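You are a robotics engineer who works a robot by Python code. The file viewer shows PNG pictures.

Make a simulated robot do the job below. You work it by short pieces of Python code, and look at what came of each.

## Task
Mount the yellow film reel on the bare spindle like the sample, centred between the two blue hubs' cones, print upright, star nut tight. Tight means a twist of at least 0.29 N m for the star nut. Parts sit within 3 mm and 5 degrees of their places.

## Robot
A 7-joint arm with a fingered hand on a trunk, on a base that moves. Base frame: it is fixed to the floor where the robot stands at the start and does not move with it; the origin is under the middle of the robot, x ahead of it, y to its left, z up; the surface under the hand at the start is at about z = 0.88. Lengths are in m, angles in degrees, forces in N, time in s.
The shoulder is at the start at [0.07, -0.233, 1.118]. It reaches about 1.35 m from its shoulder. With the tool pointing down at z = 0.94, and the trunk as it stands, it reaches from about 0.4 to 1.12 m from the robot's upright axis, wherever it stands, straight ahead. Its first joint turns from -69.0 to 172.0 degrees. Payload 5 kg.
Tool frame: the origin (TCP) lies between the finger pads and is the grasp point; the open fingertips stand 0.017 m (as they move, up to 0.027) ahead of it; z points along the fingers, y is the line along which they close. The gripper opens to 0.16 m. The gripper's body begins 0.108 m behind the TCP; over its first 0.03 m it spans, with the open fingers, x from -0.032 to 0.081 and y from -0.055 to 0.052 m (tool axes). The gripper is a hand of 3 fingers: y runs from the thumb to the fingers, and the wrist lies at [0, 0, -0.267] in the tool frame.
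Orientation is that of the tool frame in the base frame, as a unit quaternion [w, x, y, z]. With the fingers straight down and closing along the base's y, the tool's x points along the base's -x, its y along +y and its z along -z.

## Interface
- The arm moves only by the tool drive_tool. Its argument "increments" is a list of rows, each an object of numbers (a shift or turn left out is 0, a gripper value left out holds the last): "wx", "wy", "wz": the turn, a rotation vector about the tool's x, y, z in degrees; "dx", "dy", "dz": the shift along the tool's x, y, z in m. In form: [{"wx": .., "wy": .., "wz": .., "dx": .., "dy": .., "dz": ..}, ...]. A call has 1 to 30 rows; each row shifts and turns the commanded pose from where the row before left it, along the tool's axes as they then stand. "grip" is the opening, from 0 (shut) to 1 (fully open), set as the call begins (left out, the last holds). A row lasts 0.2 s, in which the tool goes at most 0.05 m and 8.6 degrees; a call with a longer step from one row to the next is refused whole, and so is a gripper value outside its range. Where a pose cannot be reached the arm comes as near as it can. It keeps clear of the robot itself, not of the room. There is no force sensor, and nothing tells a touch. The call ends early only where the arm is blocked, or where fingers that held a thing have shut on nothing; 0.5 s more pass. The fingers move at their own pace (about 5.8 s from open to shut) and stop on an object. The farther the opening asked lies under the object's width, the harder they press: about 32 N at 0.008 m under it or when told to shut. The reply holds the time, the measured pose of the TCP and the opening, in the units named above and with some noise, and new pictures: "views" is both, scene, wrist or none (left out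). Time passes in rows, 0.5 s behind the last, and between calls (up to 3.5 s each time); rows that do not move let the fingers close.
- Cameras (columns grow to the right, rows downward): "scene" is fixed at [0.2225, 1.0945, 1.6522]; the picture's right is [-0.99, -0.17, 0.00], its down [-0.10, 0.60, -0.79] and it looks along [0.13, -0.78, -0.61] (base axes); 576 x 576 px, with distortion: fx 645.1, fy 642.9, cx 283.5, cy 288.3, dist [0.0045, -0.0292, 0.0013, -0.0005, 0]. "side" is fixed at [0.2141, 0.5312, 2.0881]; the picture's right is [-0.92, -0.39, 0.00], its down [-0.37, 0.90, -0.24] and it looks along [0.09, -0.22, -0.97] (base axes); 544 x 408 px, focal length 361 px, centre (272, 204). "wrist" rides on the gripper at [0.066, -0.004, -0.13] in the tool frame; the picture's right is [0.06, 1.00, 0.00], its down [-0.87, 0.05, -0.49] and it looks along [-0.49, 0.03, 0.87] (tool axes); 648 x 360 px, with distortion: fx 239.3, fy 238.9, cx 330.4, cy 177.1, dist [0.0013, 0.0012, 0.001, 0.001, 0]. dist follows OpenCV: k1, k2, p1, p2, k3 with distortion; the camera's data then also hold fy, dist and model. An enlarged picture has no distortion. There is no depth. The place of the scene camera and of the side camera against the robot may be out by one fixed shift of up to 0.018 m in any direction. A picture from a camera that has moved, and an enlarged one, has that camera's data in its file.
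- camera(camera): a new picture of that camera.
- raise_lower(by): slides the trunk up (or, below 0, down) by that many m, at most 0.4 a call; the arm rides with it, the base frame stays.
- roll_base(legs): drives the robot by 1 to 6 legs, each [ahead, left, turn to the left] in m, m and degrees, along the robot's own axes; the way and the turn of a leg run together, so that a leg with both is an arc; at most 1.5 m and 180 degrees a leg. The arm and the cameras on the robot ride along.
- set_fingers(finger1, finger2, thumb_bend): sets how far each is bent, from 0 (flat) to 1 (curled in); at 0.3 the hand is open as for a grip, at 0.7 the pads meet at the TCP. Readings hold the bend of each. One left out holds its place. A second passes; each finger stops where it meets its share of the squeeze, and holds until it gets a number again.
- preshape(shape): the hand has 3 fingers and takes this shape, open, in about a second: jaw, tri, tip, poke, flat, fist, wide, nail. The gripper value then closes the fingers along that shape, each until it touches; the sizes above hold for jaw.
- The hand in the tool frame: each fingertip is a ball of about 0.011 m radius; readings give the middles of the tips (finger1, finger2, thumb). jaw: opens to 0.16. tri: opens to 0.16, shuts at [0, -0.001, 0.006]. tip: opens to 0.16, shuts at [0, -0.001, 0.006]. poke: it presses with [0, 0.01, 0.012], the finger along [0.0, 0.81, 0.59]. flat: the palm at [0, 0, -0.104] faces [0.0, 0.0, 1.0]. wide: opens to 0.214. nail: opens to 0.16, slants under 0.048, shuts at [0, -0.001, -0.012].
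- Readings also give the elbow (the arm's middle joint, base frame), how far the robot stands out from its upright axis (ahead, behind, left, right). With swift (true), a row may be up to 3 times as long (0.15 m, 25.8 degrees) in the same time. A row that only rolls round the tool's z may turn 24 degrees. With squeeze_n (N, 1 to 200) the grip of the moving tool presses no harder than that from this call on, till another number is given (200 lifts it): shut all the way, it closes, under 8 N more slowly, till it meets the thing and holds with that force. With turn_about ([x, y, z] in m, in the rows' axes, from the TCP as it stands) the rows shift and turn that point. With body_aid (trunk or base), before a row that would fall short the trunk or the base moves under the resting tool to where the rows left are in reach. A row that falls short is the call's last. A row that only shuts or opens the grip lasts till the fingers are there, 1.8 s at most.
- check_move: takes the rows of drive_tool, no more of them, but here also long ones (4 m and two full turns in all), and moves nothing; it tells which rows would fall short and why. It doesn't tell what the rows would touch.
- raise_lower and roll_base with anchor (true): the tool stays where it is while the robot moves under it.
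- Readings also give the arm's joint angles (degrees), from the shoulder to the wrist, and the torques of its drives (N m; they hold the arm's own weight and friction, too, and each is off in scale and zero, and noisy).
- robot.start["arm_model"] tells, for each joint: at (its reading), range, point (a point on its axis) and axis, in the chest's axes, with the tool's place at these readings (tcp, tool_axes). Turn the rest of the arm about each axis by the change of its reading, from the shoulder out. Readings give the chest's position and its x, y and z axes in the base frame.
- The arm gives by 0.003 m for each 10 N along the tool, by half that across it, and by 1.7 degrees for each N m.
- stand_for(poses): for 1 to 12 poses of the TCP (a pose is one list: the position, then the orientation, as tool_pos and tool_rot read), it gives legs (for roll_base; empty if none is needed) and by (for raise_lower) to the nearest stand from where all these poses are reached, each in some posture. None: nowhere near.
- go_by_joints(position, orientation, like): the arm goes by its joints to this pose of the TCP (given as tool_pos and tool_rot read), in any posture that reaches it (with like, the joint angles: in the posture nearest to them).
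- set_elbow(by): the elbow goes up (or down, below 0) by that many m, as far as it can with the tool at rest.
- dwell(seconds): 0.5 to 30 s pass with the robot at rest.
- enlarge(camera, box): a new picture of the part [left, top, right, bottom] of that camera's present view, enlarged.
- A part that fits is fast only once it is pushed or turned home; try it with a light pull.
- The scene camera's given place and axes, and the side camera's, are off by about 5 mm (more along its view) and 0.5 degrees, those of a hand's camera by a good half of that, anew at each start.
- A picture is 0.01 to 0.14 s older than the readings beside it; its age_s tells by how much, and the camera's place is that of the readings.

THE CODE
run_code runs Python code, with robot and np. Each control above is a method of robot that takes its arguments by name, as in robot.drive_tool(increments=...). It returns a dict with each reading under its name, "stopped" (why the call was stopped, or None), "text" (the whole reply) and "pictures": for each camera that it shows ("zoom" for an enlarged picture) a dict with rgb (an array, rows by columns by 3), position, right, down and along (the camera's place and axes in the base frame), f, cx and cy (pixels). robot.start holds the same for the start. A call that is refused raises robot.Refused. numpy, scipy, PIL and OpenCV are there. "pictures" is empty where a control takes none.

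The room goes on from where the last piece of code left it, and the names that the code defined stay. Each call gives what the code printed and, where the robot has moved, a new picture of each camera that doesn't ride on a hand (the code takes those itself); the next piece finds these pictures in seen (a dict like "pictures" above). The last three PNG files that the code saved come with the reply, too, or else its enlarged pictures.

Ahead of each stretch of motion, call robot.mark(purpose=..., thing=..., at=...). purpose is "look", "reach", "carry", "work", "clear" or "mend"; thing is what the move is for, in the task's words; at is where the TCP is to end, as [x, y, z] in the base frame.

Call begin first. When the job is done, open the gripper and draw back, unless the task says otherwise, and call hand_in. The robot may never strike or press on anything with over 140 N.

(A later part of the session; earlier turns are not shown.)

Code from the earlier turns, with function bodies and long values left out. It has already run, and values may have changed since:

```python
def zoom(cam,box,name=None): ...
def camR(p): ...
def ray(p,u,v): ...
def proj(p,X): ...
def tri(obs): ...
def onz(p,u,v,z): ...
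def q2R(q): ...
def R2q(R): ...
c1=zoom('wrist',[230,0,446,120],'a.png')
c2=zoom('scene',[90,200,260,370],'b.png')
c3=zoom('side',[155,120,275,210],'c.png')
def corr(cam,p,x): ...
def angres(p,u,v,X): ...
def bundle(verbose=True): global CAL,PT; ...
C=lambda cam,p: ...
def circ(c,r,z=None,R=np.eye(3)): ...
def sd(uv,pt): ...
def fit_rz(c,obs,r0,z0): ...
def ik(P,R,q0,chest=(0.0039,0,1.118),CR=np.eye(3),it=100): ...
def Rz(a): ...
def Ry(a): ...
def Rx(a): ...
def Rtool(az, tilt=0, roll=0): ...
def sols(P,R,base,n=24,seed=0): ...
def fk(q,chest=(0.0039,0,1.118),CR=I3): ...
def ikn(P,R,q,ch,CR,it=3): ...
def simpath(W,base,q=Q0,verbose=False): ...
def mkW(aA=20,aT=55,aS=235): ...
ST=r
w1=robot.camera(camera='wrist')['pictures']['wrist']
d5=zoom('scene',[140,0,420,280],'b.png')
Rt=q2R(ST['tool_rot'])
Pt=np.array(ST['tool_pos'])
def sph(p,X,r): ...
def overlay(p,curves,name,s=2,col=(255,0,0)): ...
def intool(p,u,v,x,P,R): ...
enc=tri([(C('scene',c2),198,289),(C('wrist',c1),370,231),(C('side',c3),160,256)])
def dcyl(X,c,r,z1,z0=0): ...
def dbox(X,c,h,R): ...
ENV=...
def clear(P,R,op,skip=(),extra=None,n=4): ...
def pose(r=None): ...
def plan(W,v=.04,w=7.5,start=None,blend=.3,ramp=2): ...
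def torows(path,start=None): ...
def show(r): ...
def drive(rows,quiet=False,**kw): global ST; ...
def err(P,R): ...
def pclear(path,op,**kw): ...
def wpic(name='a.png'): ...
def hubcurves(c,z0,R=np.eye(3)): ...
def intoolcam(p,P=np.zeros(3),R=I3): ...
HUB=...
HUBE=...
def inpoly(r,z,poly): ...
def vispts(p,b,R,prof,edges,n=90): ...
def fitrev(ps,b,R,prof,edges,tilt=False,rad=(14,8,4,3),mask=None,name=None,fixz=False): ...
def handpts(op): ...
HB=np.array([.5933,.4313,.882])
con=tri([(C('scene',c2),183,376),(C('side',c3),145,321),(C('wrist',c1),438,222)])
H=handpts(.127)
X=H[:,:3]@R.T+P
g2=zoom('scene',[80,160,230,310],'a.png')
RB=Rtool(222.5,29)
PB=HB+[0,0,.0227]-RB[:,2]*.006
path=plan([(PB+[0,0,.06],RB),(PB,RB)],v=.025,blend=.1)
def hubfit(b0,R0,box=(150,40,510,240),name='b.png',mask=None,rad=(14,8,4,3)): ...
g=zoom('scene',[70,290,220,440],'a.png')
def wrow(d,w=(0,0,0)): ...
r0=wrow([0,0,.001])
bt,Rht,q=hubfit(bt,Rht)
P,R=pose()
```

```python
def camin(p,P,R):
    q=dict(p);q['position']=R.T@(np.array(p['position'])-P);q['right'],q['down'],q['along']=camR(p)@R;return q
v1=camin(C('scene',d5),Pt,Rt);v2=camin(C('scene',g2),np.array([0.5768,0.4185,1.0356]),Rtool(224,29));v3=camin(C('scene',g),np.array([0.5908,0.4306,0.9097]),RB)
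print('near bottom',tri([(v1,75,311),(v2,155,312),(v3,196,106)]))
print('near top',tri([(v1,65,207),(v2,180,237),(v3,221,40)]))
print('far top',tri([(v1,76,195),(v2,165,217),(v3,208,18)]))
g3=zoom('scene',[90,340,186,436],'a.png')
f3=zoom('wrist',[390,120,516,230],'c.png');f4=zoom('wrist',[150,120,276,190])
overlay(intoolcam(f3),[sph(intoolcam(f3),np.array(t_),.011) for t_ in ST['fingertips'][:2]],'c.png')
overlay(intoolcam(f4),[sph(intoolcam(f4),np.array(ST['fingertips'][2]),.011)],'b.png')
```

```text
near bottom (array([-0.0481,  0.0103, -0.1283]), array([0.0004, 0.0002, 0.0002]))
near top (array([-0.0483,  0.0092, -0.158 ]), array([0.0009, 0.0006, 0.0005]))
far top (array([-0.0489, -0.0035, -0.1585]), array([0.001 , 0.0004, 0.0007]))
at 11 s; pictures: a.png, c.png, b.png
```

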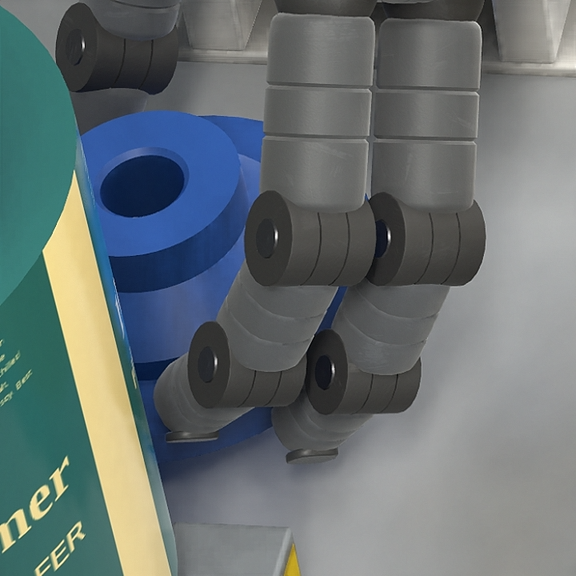

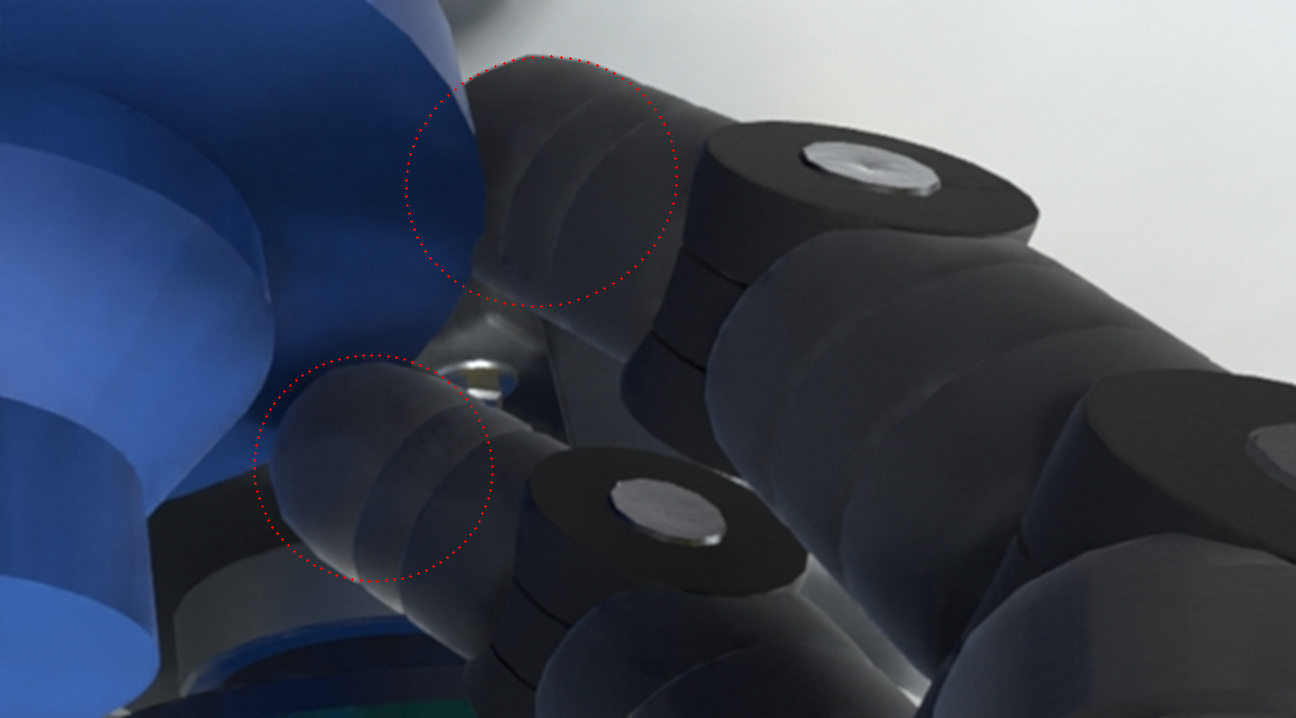

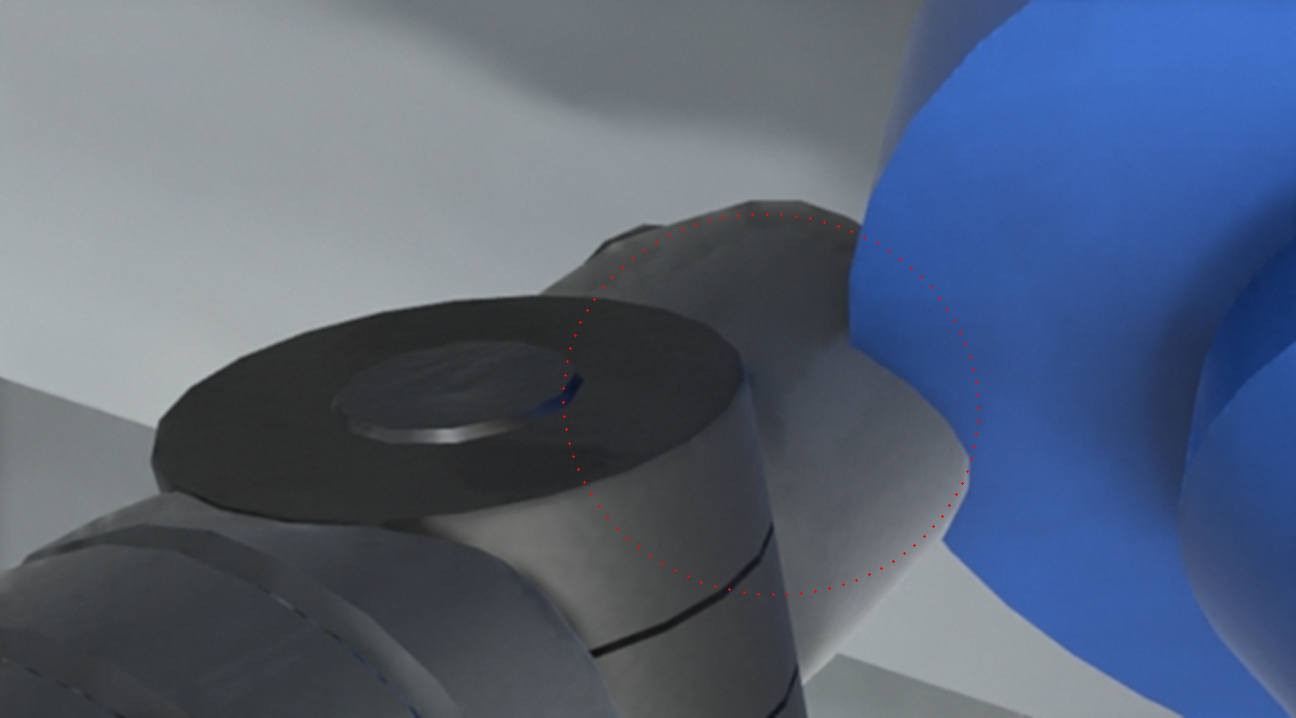

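```python
robot.mark(purpose='mend',thing='lower blue hub',at=[0.590,0.429,0.909])
r1=wrow([0,0,-.001]);r1['wy']=1.5
drive([{},{},r1,r1],grip=0.73,squeeze_n=14)
P,R=pose();err(PB,Rtool(222.5,26))
bt,Rht,q=hubfit(R.T@(np.array([.5915,.4295,.8835])-P),R.T);print(bt,'flange mid in tool',bt+Rht[:,2]*.02,q,'world',R@bt+P,R@Rht[:,2])
print('tips in hub frame',(np.array(ST['fingertips'])-bt)@Rht)
```

```text
{'stopped': None, 'time_s': 13.6, 'tool_pos': [0.59, 0.4299, 0.9083], 'gripper_width': 0.1171, 'bend': [0.41, 0.4, 0.4], 'fingertips': [[0.0152, 0.0681, 0.0062], [-0.0149, 0.0701, 0.0062], [0.0005, -0.0697, 0.0054]], 'joint angles': [121.9, 28.9, -124.9, 100.6, -43.2, 10.8, 32.7], 'joint torques': [44.88, -3.92, 19.32, -9.81, 0.69, 0.81, -0.23]}
err mm [-1.2  0.6 -1.6] deg [0.11 0.12 0.13]
[ 0.0088 -0.0012  0.0233] flange mid in tool [ 0.     -0.0012  0.0053] (377, 0.25) world [0.5925 0.4306 0.8835] [ 0.001  -0.0007  1.    ]
tips in hub frame [[-0.0567  0.042   0.0126]
 [-0.0381  0.0618  0.0258]
 [ 0.0461 -0.0506  0.0196]]
at 14 s; pictures: scene, side, b.png
```

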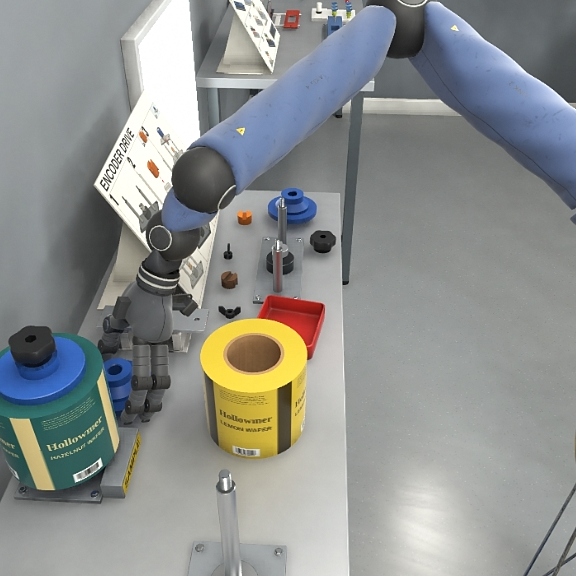

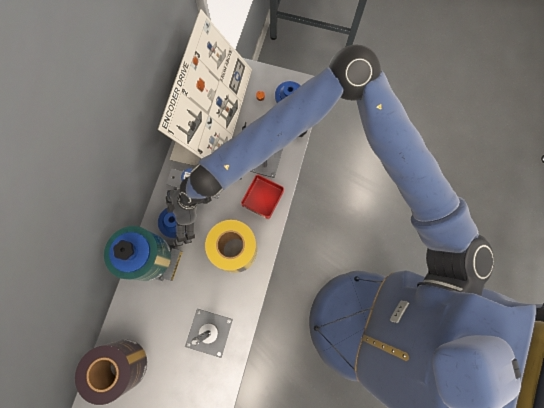

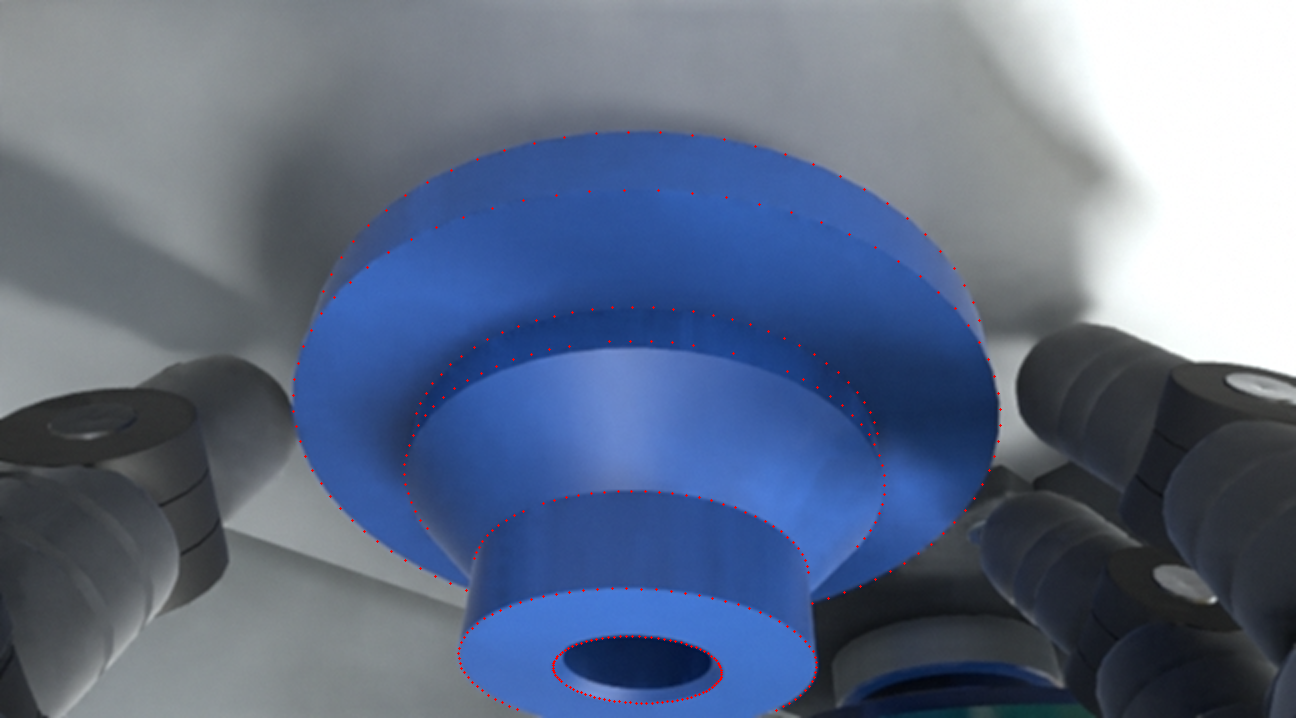

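```python
drive([{},{},{}],grip=0.6,squeeze_n=14)
bt,Rht,q=hubfit(bt,Rht);P,R=pose();print(bt,'flange mid in tool',bt+Rht[:,2]*.02,q,'world',R@bt+P,R@Rht[:,2])
t_=(np.array(ST['fingertips'])-bt)@Rht;print('tips r,h',np.hypot(t_[:,0],t_[:,1]),t_[:,2])
```

```text
{'stopped': None, 'time_s': 14.9, 'tool_pos': [0.5899, 0.4295, 0.909], 'gripper_width': 0.1, 'bend': [0.45, 0.45, 0.45], 'fingertips': [[0.0155, 0.0605, 0.0069], [-0.0146, 0.0605, 0.0059], [0.0002, -0.0629, 0.0052]], 'joint angles': [121.9, 28.9, -124.8, 100.6, -43.1, 10.9, 32.6], 'joint torques': [43.6, -3.41, 17.38, -10.08, 0.67, 0.6, -0.27]}
[ 0.0091 -0.0016  0.0241] flange mid in tool [ 0.0003 -0.0015  0.0061] (381, 0.24) world [0.5926 0.43   0.8833] [ 0.0018 -0.0014  1.    ]
tips r,h [0.0634 0.0634 0.0614] [0.0128 0.0269 0.0207]
at 15 s; pictures: scene, side, b.png
```

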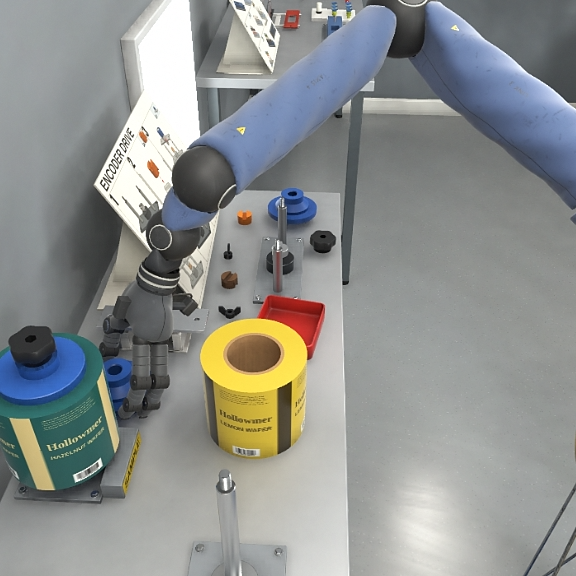

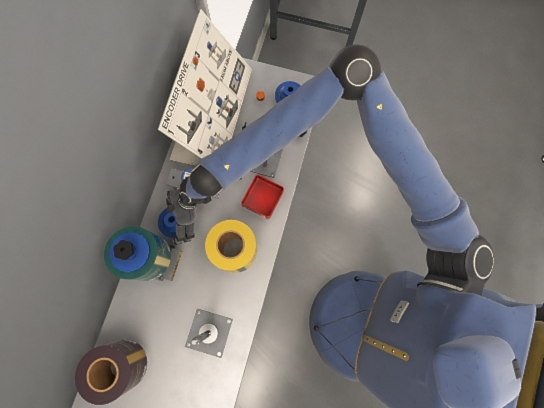

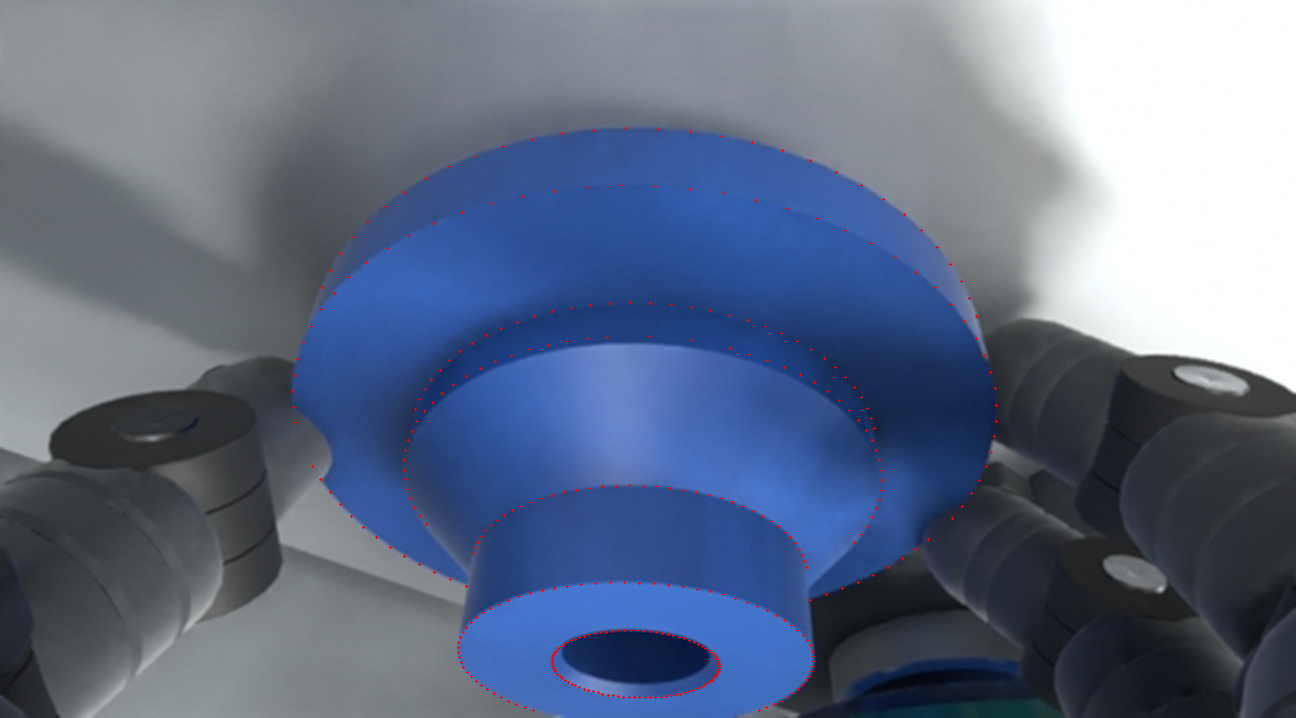

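```python
def hubsph(bt,Rht):
    th=np.linspace(0,2*np.pi,24,endpoint=False);o=[]
    for r,h,s in((.049,.02,.006),(.019,.006,.006),(.019,.054,.006),(.0315,.03,.006)):
        o.append(np.c_[np.c_[r*np.cos(th),r*np.sin(th),h+0*th]@Rht.T+bt,s+0*th])
    return np.concatenate(o)
SP=PT['sp_top'].copy()
P,R=pose();RB=Rtool(222.5,26);RS=Rtool(235,26)
PS1=SP+[0,0,.018]-RS@bt
robot.mark(purpose='carry',thing='lower blue hub',at=list(map(float,PS1-[0,0,.23])))
path=plan([(P+[-.003,0,.04],RB),(P+[-.02,-.003,.13],RB)],v=.03,blend=.1)
print(pclear(path,.1,extra=hubsph(bt,Rht)))
drive(torows(path))
bt,Rht,q=hubfit(bt,Rht);P,R=pose();print(bt,'flange mid in tool',bt+Rht[:,2]*.02,q,'world',R@bt+P,R@Rht[:,2])
if (R@Rht[:,2])[2]>.997 and q[1]<.5:
    path=plan([([.50,.45,1.17],RB),([.39,.60,1.185],RS),(PS1+[0,0,.01],RS),(PS1,RS)],v=.04,blend=.2)
    print(pclear(path,.1,extra=hubsph(bt,Rht)));rows=torows(path);ck=robot.check_move(increments=rows);print(ck['text'])
    if 'every row' in ck['text'] and pclear(path,.1,extra=hubsph(bt,Rht))[0][1]>.01:
        drive(rows);err(PS1,RS)
        bt,Rht,q=hubfit(bt,Rht);P,R=pose();print(bt,q,'world',R@bt+P,R@Rht[:,2]);w3=wpic()
```

```text
[('table', 0.0082), ('enc', 0.0106), ('sample', 0.0111), ('spl', 0.0153), ('label', 0.0178)]
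{'stopped': None, 'time_s': 16.8, 'tool_pos': [0.5715, 0.4255, 1.0355], 'gripper_width': 0.0961, 'bend': [0.46, 0.46, 0.47], 'fingertips': [[0.0146, 0.0574, 0.0074], [-0.0147, 0.0573, 0.0064], [-0.0002, -0.0593, 0.0049]], 'joint angles': [130.8, 29.4, -122.3, 100.6, -48.9, 19.1, 34.6], 'joint torques': [42.6, -4.66, 18.33, -12.22, 0.73, 0.8, -0.23]}
[ 0.0104 -0.0048  0.0258] flange mid in tool [ 0.0014 -0.0043  0.0079] (131, 0.93) world [0.5761 0.4233 1.0078] [-0.0054  0.0284  0.9996]
at 17 s; pictures: scene, side, b.png
```

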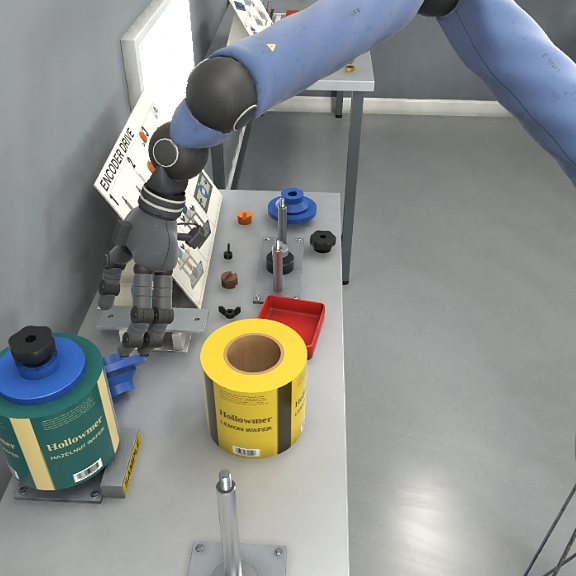

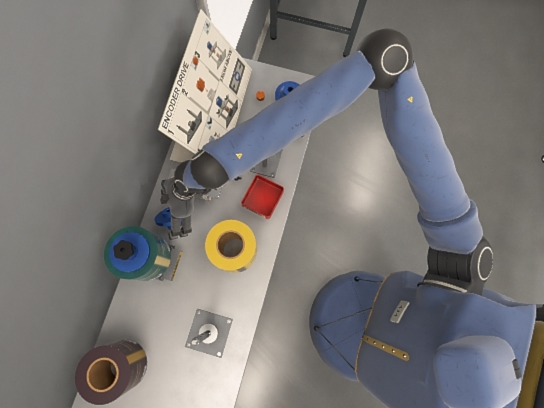

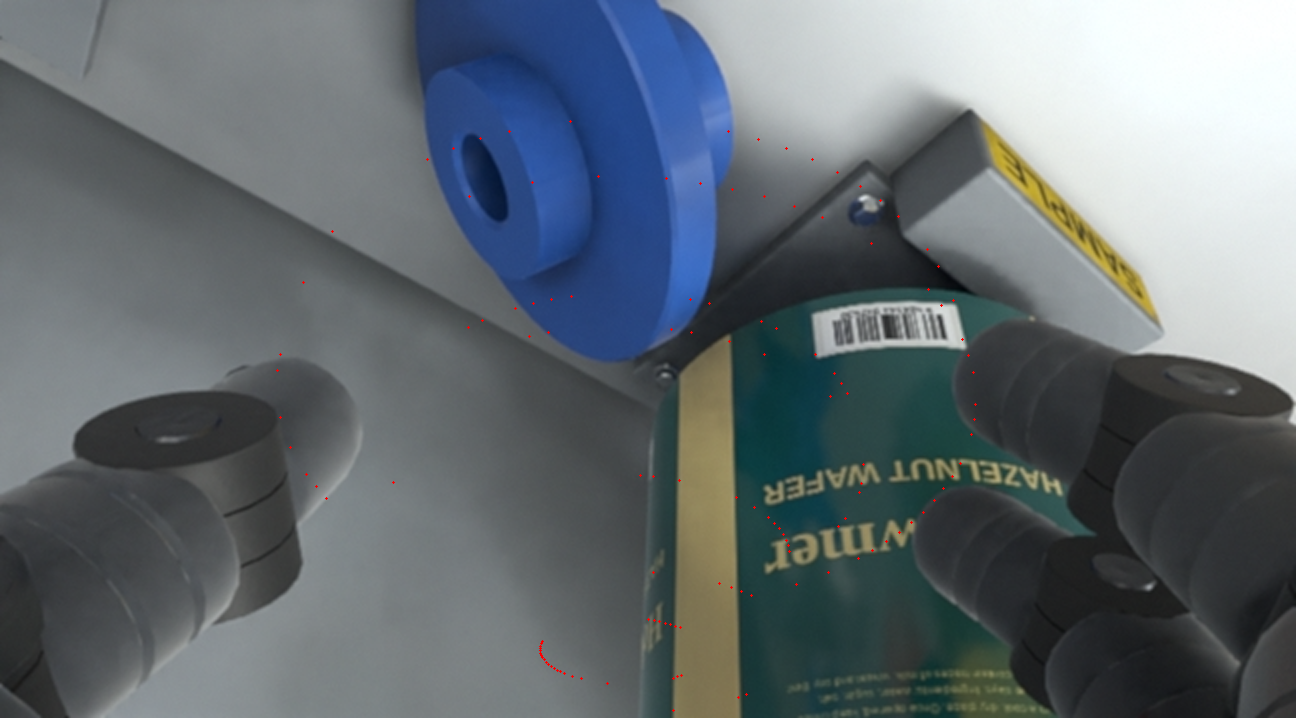

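```python
w4=wpic('a.png');h1=zoom('scene',[70,320,190,440],'b.png');h2=zoom('side',[120,170,240,260],'c.png')
```

```text
at 18 s; pictures: a.png, b.png, c.png
```

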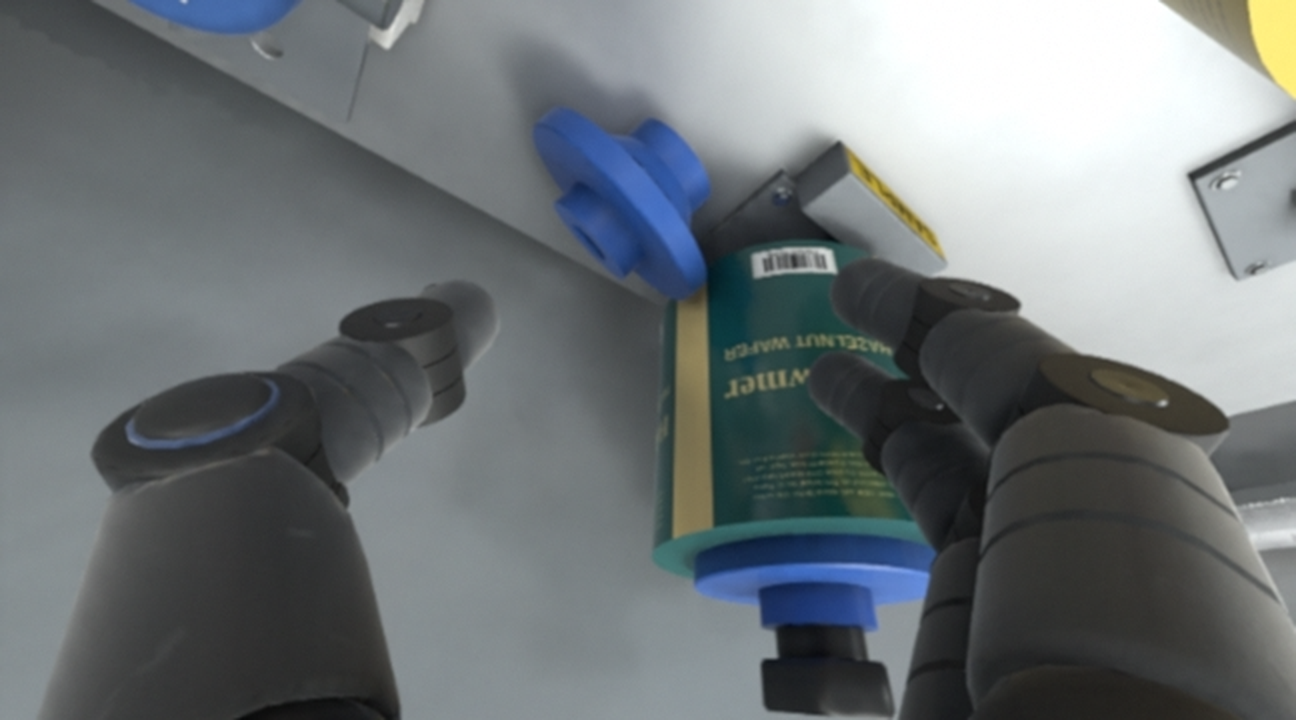

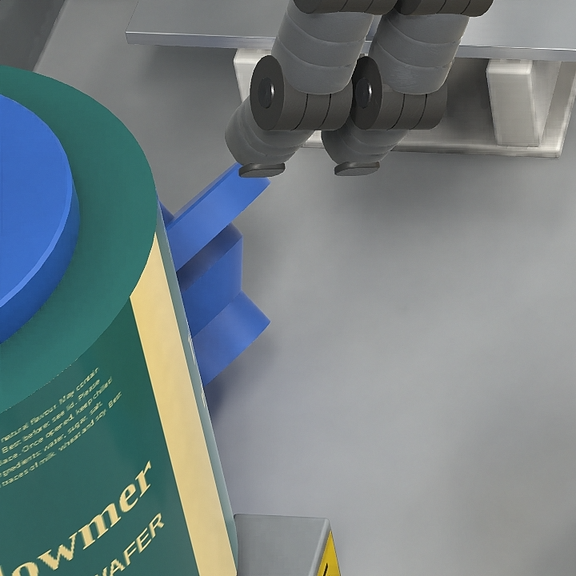

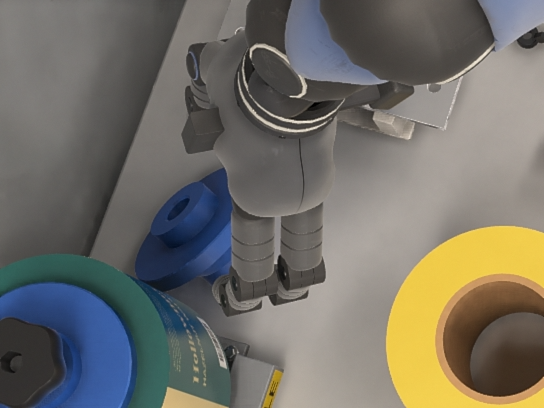

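```python
P,R=pose();h3=zoom('wrist',[210,40,426,160]);wc=intoolcam(h3,P,R)
b0=tri([(intoolcam(w4,P,R),587/2,240/2),(C('side',h2),179,209)]);print(b0)
def axR(a):
    a=np.array(a,float);a/=np.linalg.norm(a);x=np.cross([0,1,0.01],a);x/=np.linalg.norm(x);return np.c_[x,np.cross(a,x),a]
best=None
for az in(-40,-30,-20,-10):
    a=-np.array([np.cos(np.radians(az))*.75,np.sin(np.radians(az))*.75,.66])
    o=fitrev([wc],b0[0],axR(a),HUB,HUBE,tilt=True,rad=(20,14,8,4,3));print(az,o[0],o[1][:,2],o[2])
    if best is None or o[2][1]<best[2][1]:best=o
bB,RhB,q=fitrev([wc],best[0],best[1],HUB,HUBE,tilt=True,rad=(3,),name=['a.png'])
o=fitrev([C('scene',h1),C('side',h2)],bB,RhB,HUB,HUBE,tilt=True,rad=(6,4,3),name=['b.png','c.png']);print(o[0],o[1][:,2],o[2])
print(bB,RhB[:,2],np.degrees(np.arctan2(-RhB[1,2],-RhB[0,2])),np.degrees(np.arcsin(-RhB[2,2])))
```

```text
(array([0.6369, 0.4354, 0.936 ]), array([0.0007, 0.0007]))
-40 [0.6358 0.4361 0.9367] [-0.6493  0.4088 -0.6413] (258, 1.13)
-30 [0.6344 0.4347 0.9404] [-0.7084  0.2561 -0.6577] (384, 0.35)
-20 [0.6344 0.4347 0.9403] [-0.7084  0.2565 -0.6575] (382, 0.36)
-10 [0.6344 0.4347 0.9403] [-0.7084  0.2566 -0.6575] (385, 0.37)
[0.6363 0.436  0.9387] [-0.7038  0.2651 -0.6591] (581, 0.76)
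[0.6344 0.4347 0.9404] [-0.7082  0.2565 -0.6578] -19.910938889906735 41.130060748915234
at 18 s; pictures: a.png, b.png, c.png
```

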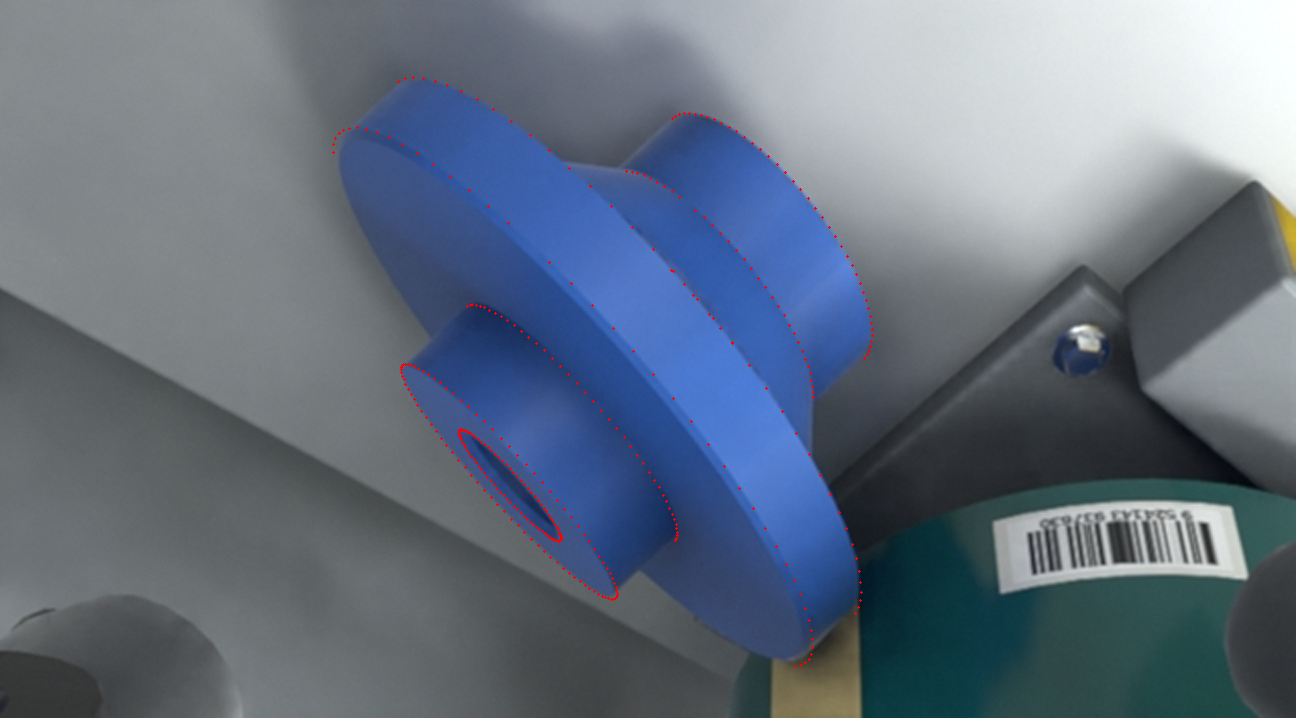

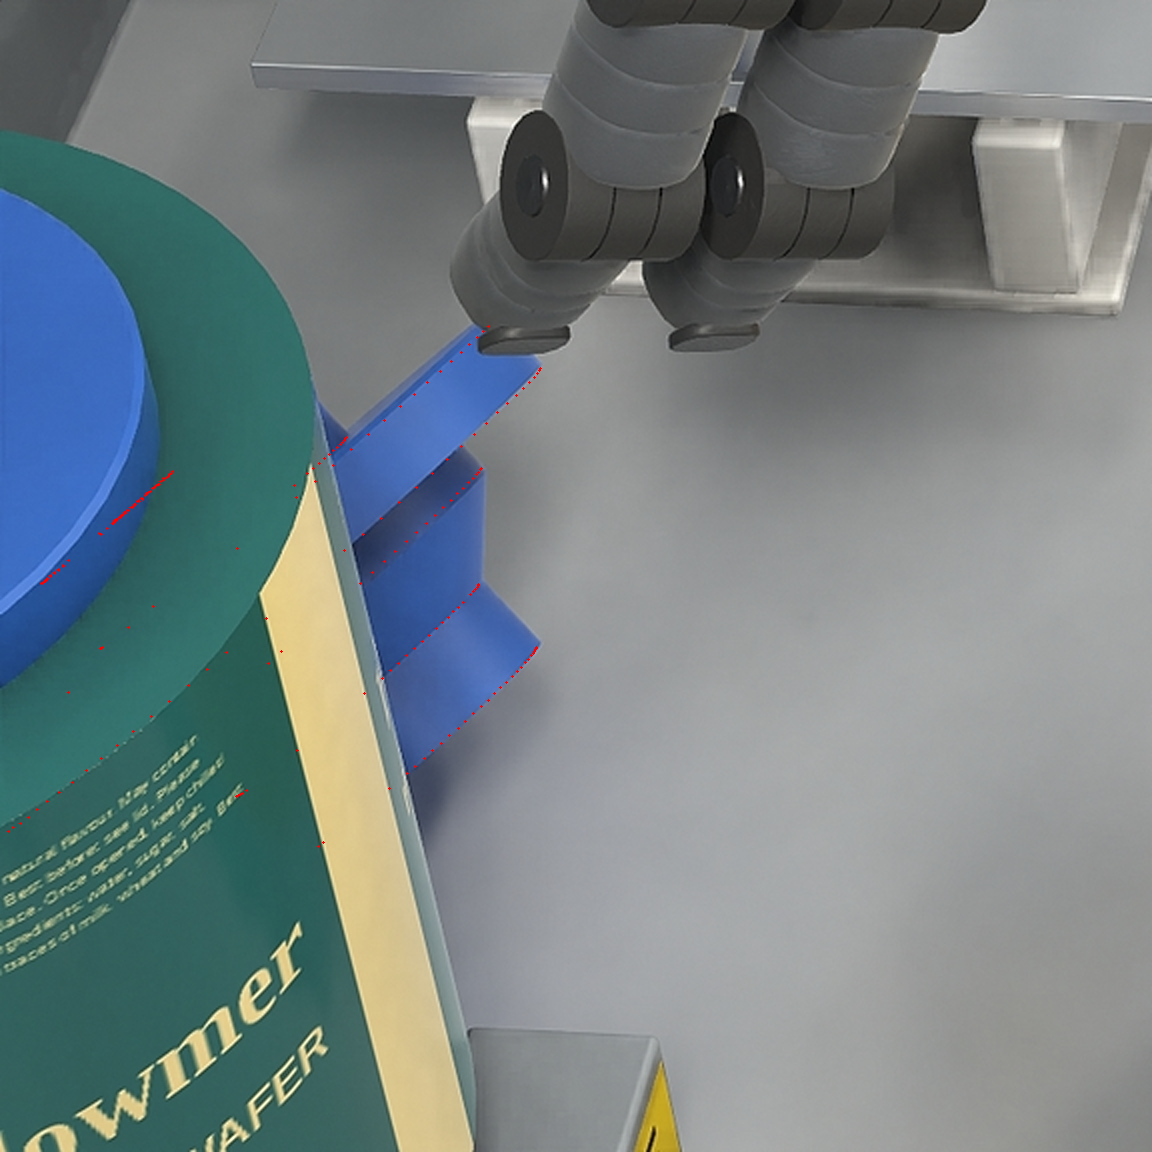

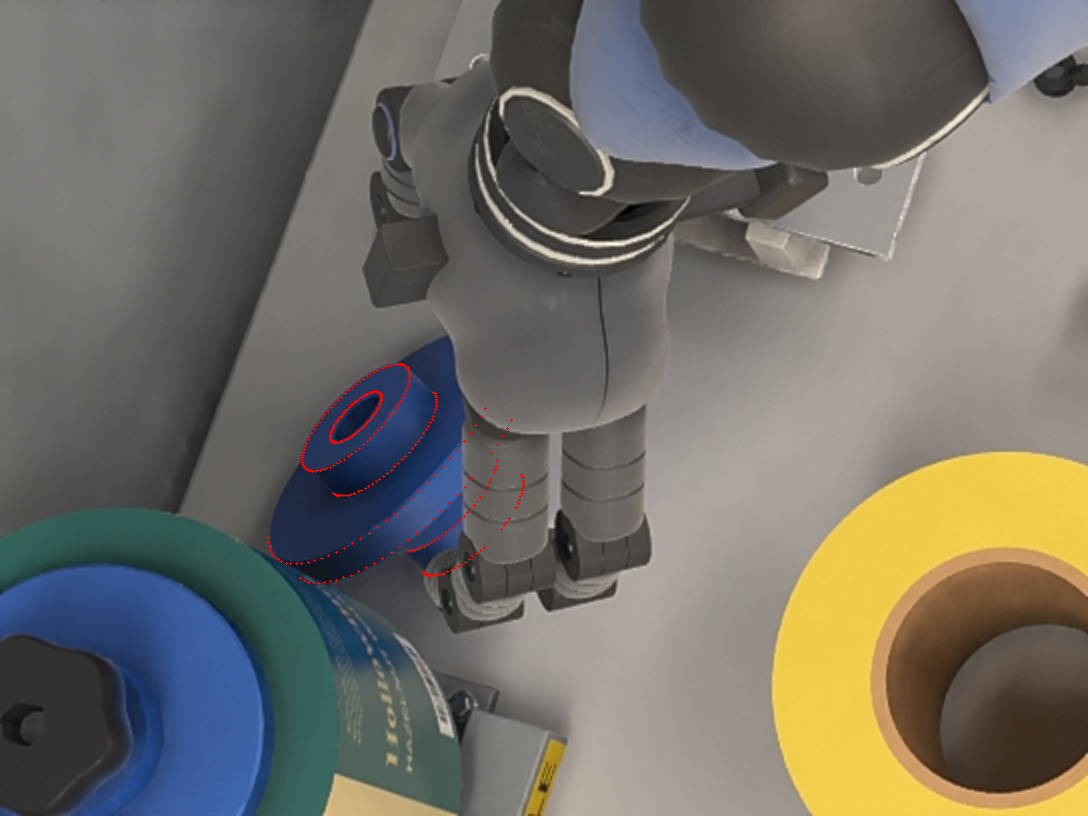

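```python
bB=np.array([.635,.4352,.9398]);HBS=hubsph(bB,RhB)
ENV['hubB']=lambda X:(np.linalg.norm(X[:,None]-HBS[None,:,:3],axis=2)-.007).min(1)
HA=np.array([.4136,-.1551,.8825]);RA=Rtool(222,0);PA=HA+[0,0,.0125+.006];PA1=PA+[0,0,.085]
P,R=pose()
path=plan([([.47,.33,1.12],Rtool(222,18)),([.41,-.05,1.11],RA),(PA1+[0,0,.06],RA),(PA1,RA)],blend=.2);rows=torows(path)
print(len(rows),pclear(path,.127));print(robot.check_move(increments=rows+[{'dz':.085}])['text'])
print(clear(PA,RA,.127))
sd_=C('side',seen['side']);sc_=C('scene',seen['scene'])
print('wall foot',onz(sc_,234,170,0),onz(sc_,250,120,0),onz(sd_,258,55,0))
print(onz(C('wrist',w1),905/2,385/2,0),onz(C('wrist',w1),884/2,333/2,0),'table corners',onz(C('wrist',w1),873/2,406/2,.882),onz(C('wrist',w1),944/2,31/2,.882),onz(C('wrist',w1),400/2,426/2,.882))
```

```text
21 [('sample', 0.0326), ('reel', 0.0341), ('post1', 0.0473), ('enc', 0.0497), ('nut', 0.0652)]
would fall short: row 16, 17, 18, 19 (row 16: joint 3, 5 at its end (1 is at the shoulder); short by 0.023 m and 1.0 degrees; another posture of the arm reaches the last pose; with body_aid the robot looks for a place from which the rows are in reach)
fingertips at the last pose, as now bent (base frame): [[0.363, -0.122, 0.896], [0.385, -0.101, 0.896], [0.453, -0.199, 0.898]]
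[('table', 0.0008), ('dpl', 0.0152), ('nut', 0.0214), ('post1', 0.0515)]
wall foot [ 1.0276 -1.9877  0.    ] [ 1.0854 -2.656   0.    ] [ 0.8776 -0.8661  0.    ]
[1.1316 1.677  0.    ] [0.9267 1.5386 0.    ] table corners [0.6332 1.0725 0.882 ] [0.1644 1.0128 0.882 ] [0.718  0.3506 0.882 ]
at 18 s; pictures: scene, side
```

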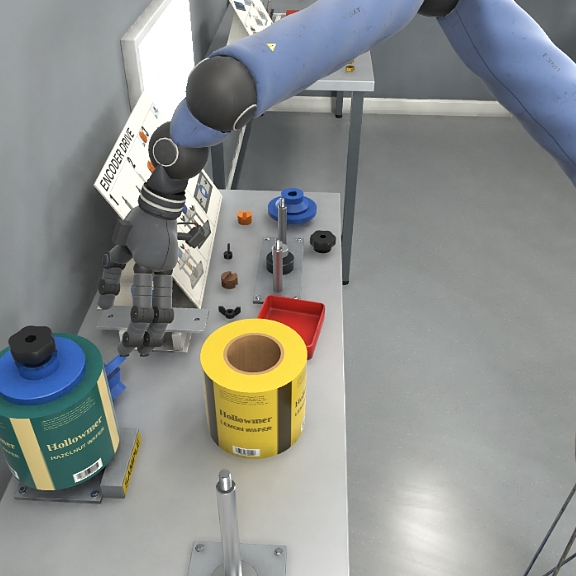

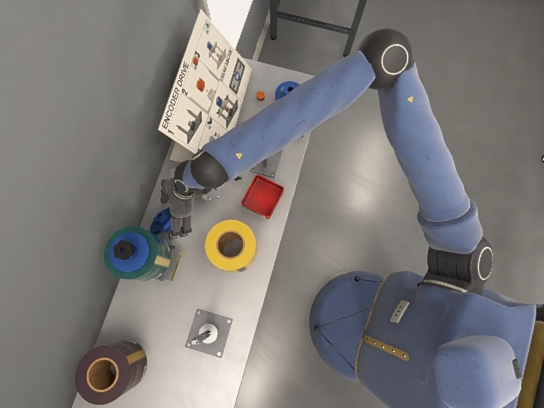

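```python
WN=Rz(7)@[1,0,0]
ENV['wall']=lambda X:(np.array([.72,.35,0])-X)@WN
W=[('a',[.47,.33,1.12],Rtool(222,18)),('b',[.41,-.05,1.09],Rtool(222,0)),('c',PA1,RA),('A',PA,RA),('u',PA+[0,0,.17],RA),('m',[.38,.3,1.15],RA),('s',[.34,.708,1.16],Rtool(235)),('sl',[.34,.708,.93],Rtool(235,27)),('reel',[.37,.439,.99],Rtool(200)),('r2',[.37,.5,1.26],Rtool(200)),('reel_hi',[.339,.71,1.26],Rtool(200)),('nut',[.33,-.042,.905],Rtool(180)),('nut_u',[.33,-.042,1.05],Rtool(180))]
for h in(0,-10,10):
  for z in(1.118,1.22,1.32,1.42,1.52):
    print(h,z,np.round(simpath(W,(-.301,.483,h,z),ST['joint angles'])))
```

```text
0 1.118 [22. -2. -2.  0. -8. -5. 13. 27. 18. 10. 13.  2. -7.]
0 1.22 [24.  1.  2.  5. -5. -3. 15. 26. 21. 14. 17.  7. -4.]
0 1.32 [22.  5.  7. 11. -1.  1. 16. 26. 22. 16. 18. 13.  0.]
0 1.42 [22. 11. 13. 18.  5.  5. 16. 25. 22. 16. 18. 14.  6.]
0 1.52 [21. 17. 18. 21. 12. 10. 15. 24. 21. 15. 17. 16. 14.]
-10 1.118 [27.  6.  6.  8. -1.  1. 11. 20. 19. 13.  8. 10.  3.]
-10 1.22 [26. 10.  9. 12.  3.  4. 12. 18. 22. 16. 11. 12.  6.]
-10 1.32 [25. 12. 12. 15.  7.  7. 11. 17. 23. 17. 12. 14.  9.]
-10 1.42 [24. 14. 14. 18. 11. 11. 10. 15. 22. 17. 11. 15. 13.]
-10 1.52 [23. 16. 17. 20. 16. 14.  9. 14. 20. 15. 11. 17. 18.]
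10 1.118 [ 15. -13. -14. -13. -21. -17.   8.  21.  16.   7.  11. -15. -23.]
10 1.22 [ 19. -11. -11.  -7. -19. -15.  11.  21.  19.  10.  14.  -7. -20.]
10 1.32 [ 20.  -7.  -5.   2. -13. -11.  12.  23.  20.  13.  16.   4. -13.]
10 1.42 [20. -0.  3. 13. -4. -4. 12. 24. 21. 13. 17. 14. -3.]
10 1.52 [20.  9. 14. 22.  7.  5. 12. 24. 21. 13. 16. 16.  9.]
at 18 s; pictures: none, as the robot has not moved
```

```python
robot.mark(purpose='reach',thing='lower blue hub',at=list(map(float,PA)))
ST=robot.raise_lower(by=.38,anchor=True);show(ST)
path=plan([([.47,.33,1.12],Rtool(222,18)),([.41,-.05,1.11],RA),(PA1+[0,0,.06],RA),(PA1,RA)],blend=.2);rows=torows(path)
ck=robot.check_move(increments=rows+[{'dz':.085}])['text'];print(ck,pclear(path,.127))
if 'every row' in ck and not ST['stopped']:
    drive(rows,grip=.77);err(PA1,RA);P,R=pose()
    bt,Rht,q=hubfit(R.T@(HA-P),R.T,box=(186,0,474,160));print(bt,q,'world',R@bt+P,R@Rht[:,2]);w5=wpic();ST5=ST
```

```text
{'stopped': None, 'time_s': 23.8, 'tool_pos': [0.5717, 0.4253, 1.0354], 'gripper_width': 0.0961, 'bend': [0.46, 0.46, 0.47], 'fingertips': [[0.0146, 0.0574, 0.0074], [-0.0147, 0.0573, 0.0064], [-0.0002, -0.0593, 0.0049]], 'joint angles': [105.0, 27.2, -130.9, 100.0, -31.9, -5.3, 28.6], 'joint torques': [46.99, -0.65, 18.83, -5.43, 0.79, 0.72, -0.14]}
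every row is in reach
fingertips at the last pose, as now bent (base frame): [[0.364, -0.122, 0.896], [0.386, -0.102, 0.896], [0.454, -0.2, 0.899]] [('sample', 0.0326), ('reel', 0.0341), ('post1', 0.0473), ('enc', 0.0497), ('nut', 0.0652)]
{'stopped': None, 'time_s': 28.5, 'tool_pos': [0.4141, -0.1558, 0.9878], 'gripper_width': 0.1237, 'bend': [0.39, 0.39, 0.39], 'fingertips': [[0.0145, 0.0725, 0.007], [-0.0155, 0.0719, 0.0067], [0.0004, -0.074, 0.005]], 'joint angles': [100.1, 65.9, -123.5, 89.6, -65.5, 3.9, -18.5], 'joint torques': [32.64, -6.06, 19.84, -3.48, -0.25, 1.24, -0.24]}
err mm [ 0.5 -0.7  1.8] deg [ 0.19 -0.17  0.2 ]
[-0.0009 -0.0008  0.1041] (331, 0.44) world [ 0.4156 -0.1555  0.8837] [-0.0004 -0.0028  1.    ]
at 29 s; pictures: scene, side, b.png, a.png
```

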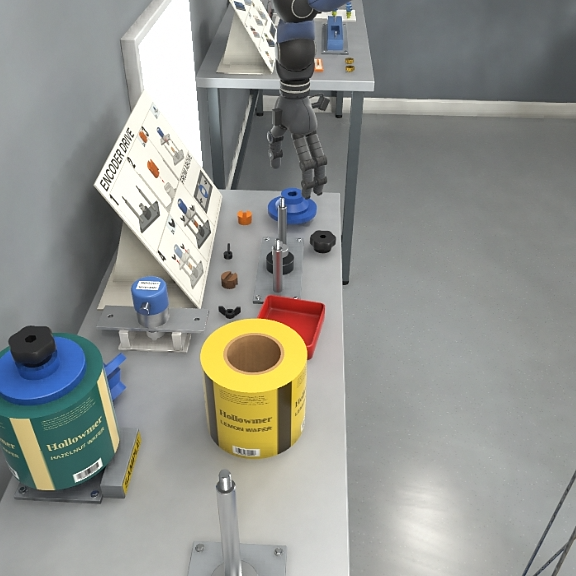

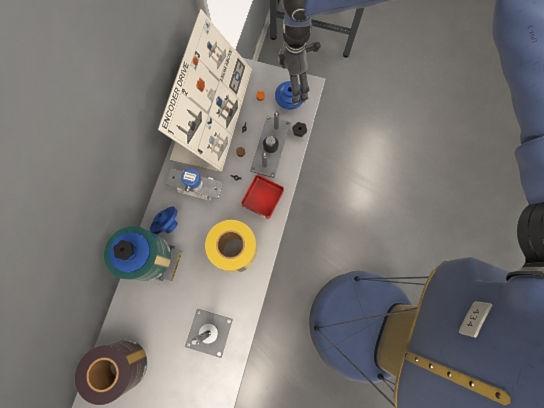

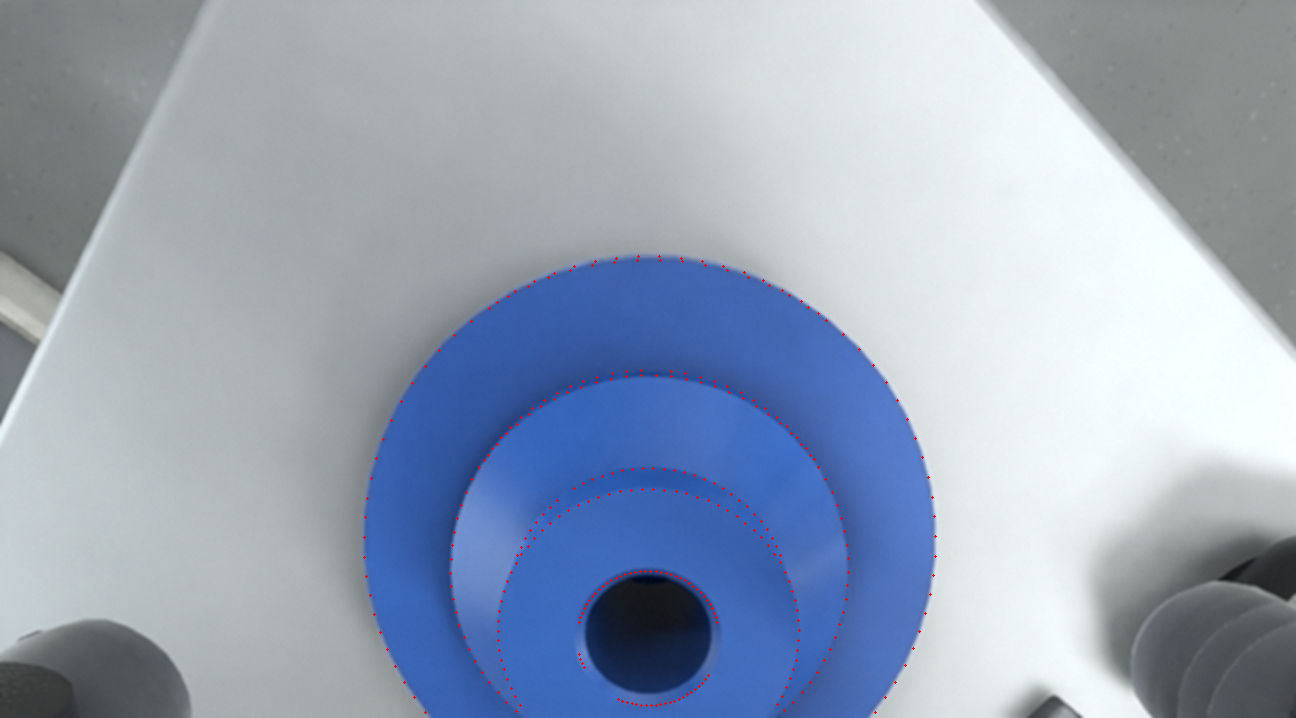

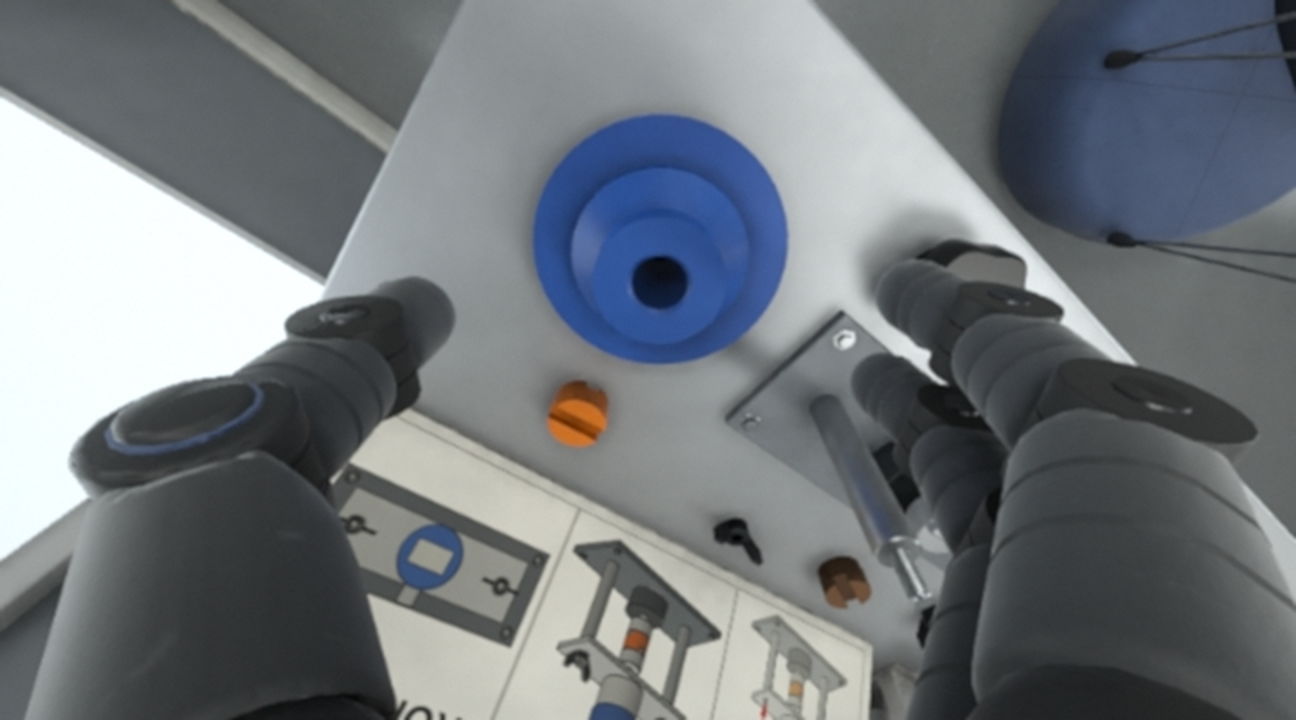

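```python
def rep():
    global bt,Rht,q
    bt,Rht,q=hubfit(bt,Rht);P,R=pose();print('hub in tool',bt,'axis',Rht[:,2],q,'world',R@bt+P,R@Rht[:,2])
    t_=(np.array(ST['fingertips'])-bt)@Rht;print('tips r,h',np.hypot(t_[:,0],t_[:,1]),t_[:,2])
def moved(P0,R0,P1,R1):
    global bt,Rht
    bt=R1.T@(R0@bt+P0-P1);Rht=R1.T@R0@Rht
P,R=pose();Pn=P+R@[-.0009,0,.0856];Rn=R@Rx(-.7)
drive(torows(plan([(Pn,Rn)],v=.025)));moved(P,R,Pn,Rn);rep()
```

```text
{'stopped': None, 'time_s': 30.2, 'tool_pos': [0.4145, -0.1552, 0.9023], 'gripper_width': 0.1237, 'bend': [0.39, 0.39, 0.39], 'fingertips': [[0.0145, 0.0725, 0.007], [-0.0155, 0.0719, 0.0067], [0.0004, -0.074, 0.005]], 'joint angles': [93.5, 62.8, -125.5, 85.4, -57.9, 4.0, -18.7], 'joint torques': [34.53, -2.3, 16.53, -4.59, -0.1, 1.2, -0.22]}
hub in tool [ 0.0004 -0.0008  0.0187] axis [ 0.0022  0.0025 -1.    ] (362, 0.5) world [ 0.4147 -0.1559  0.8836] [-0.0011 -0.0052  1.    ]
tips r,h [0.0746 0.0744 0.0732] [0.0119 0.0122 0.0135]
at 30 s; pictures: scene, side, b.png
```

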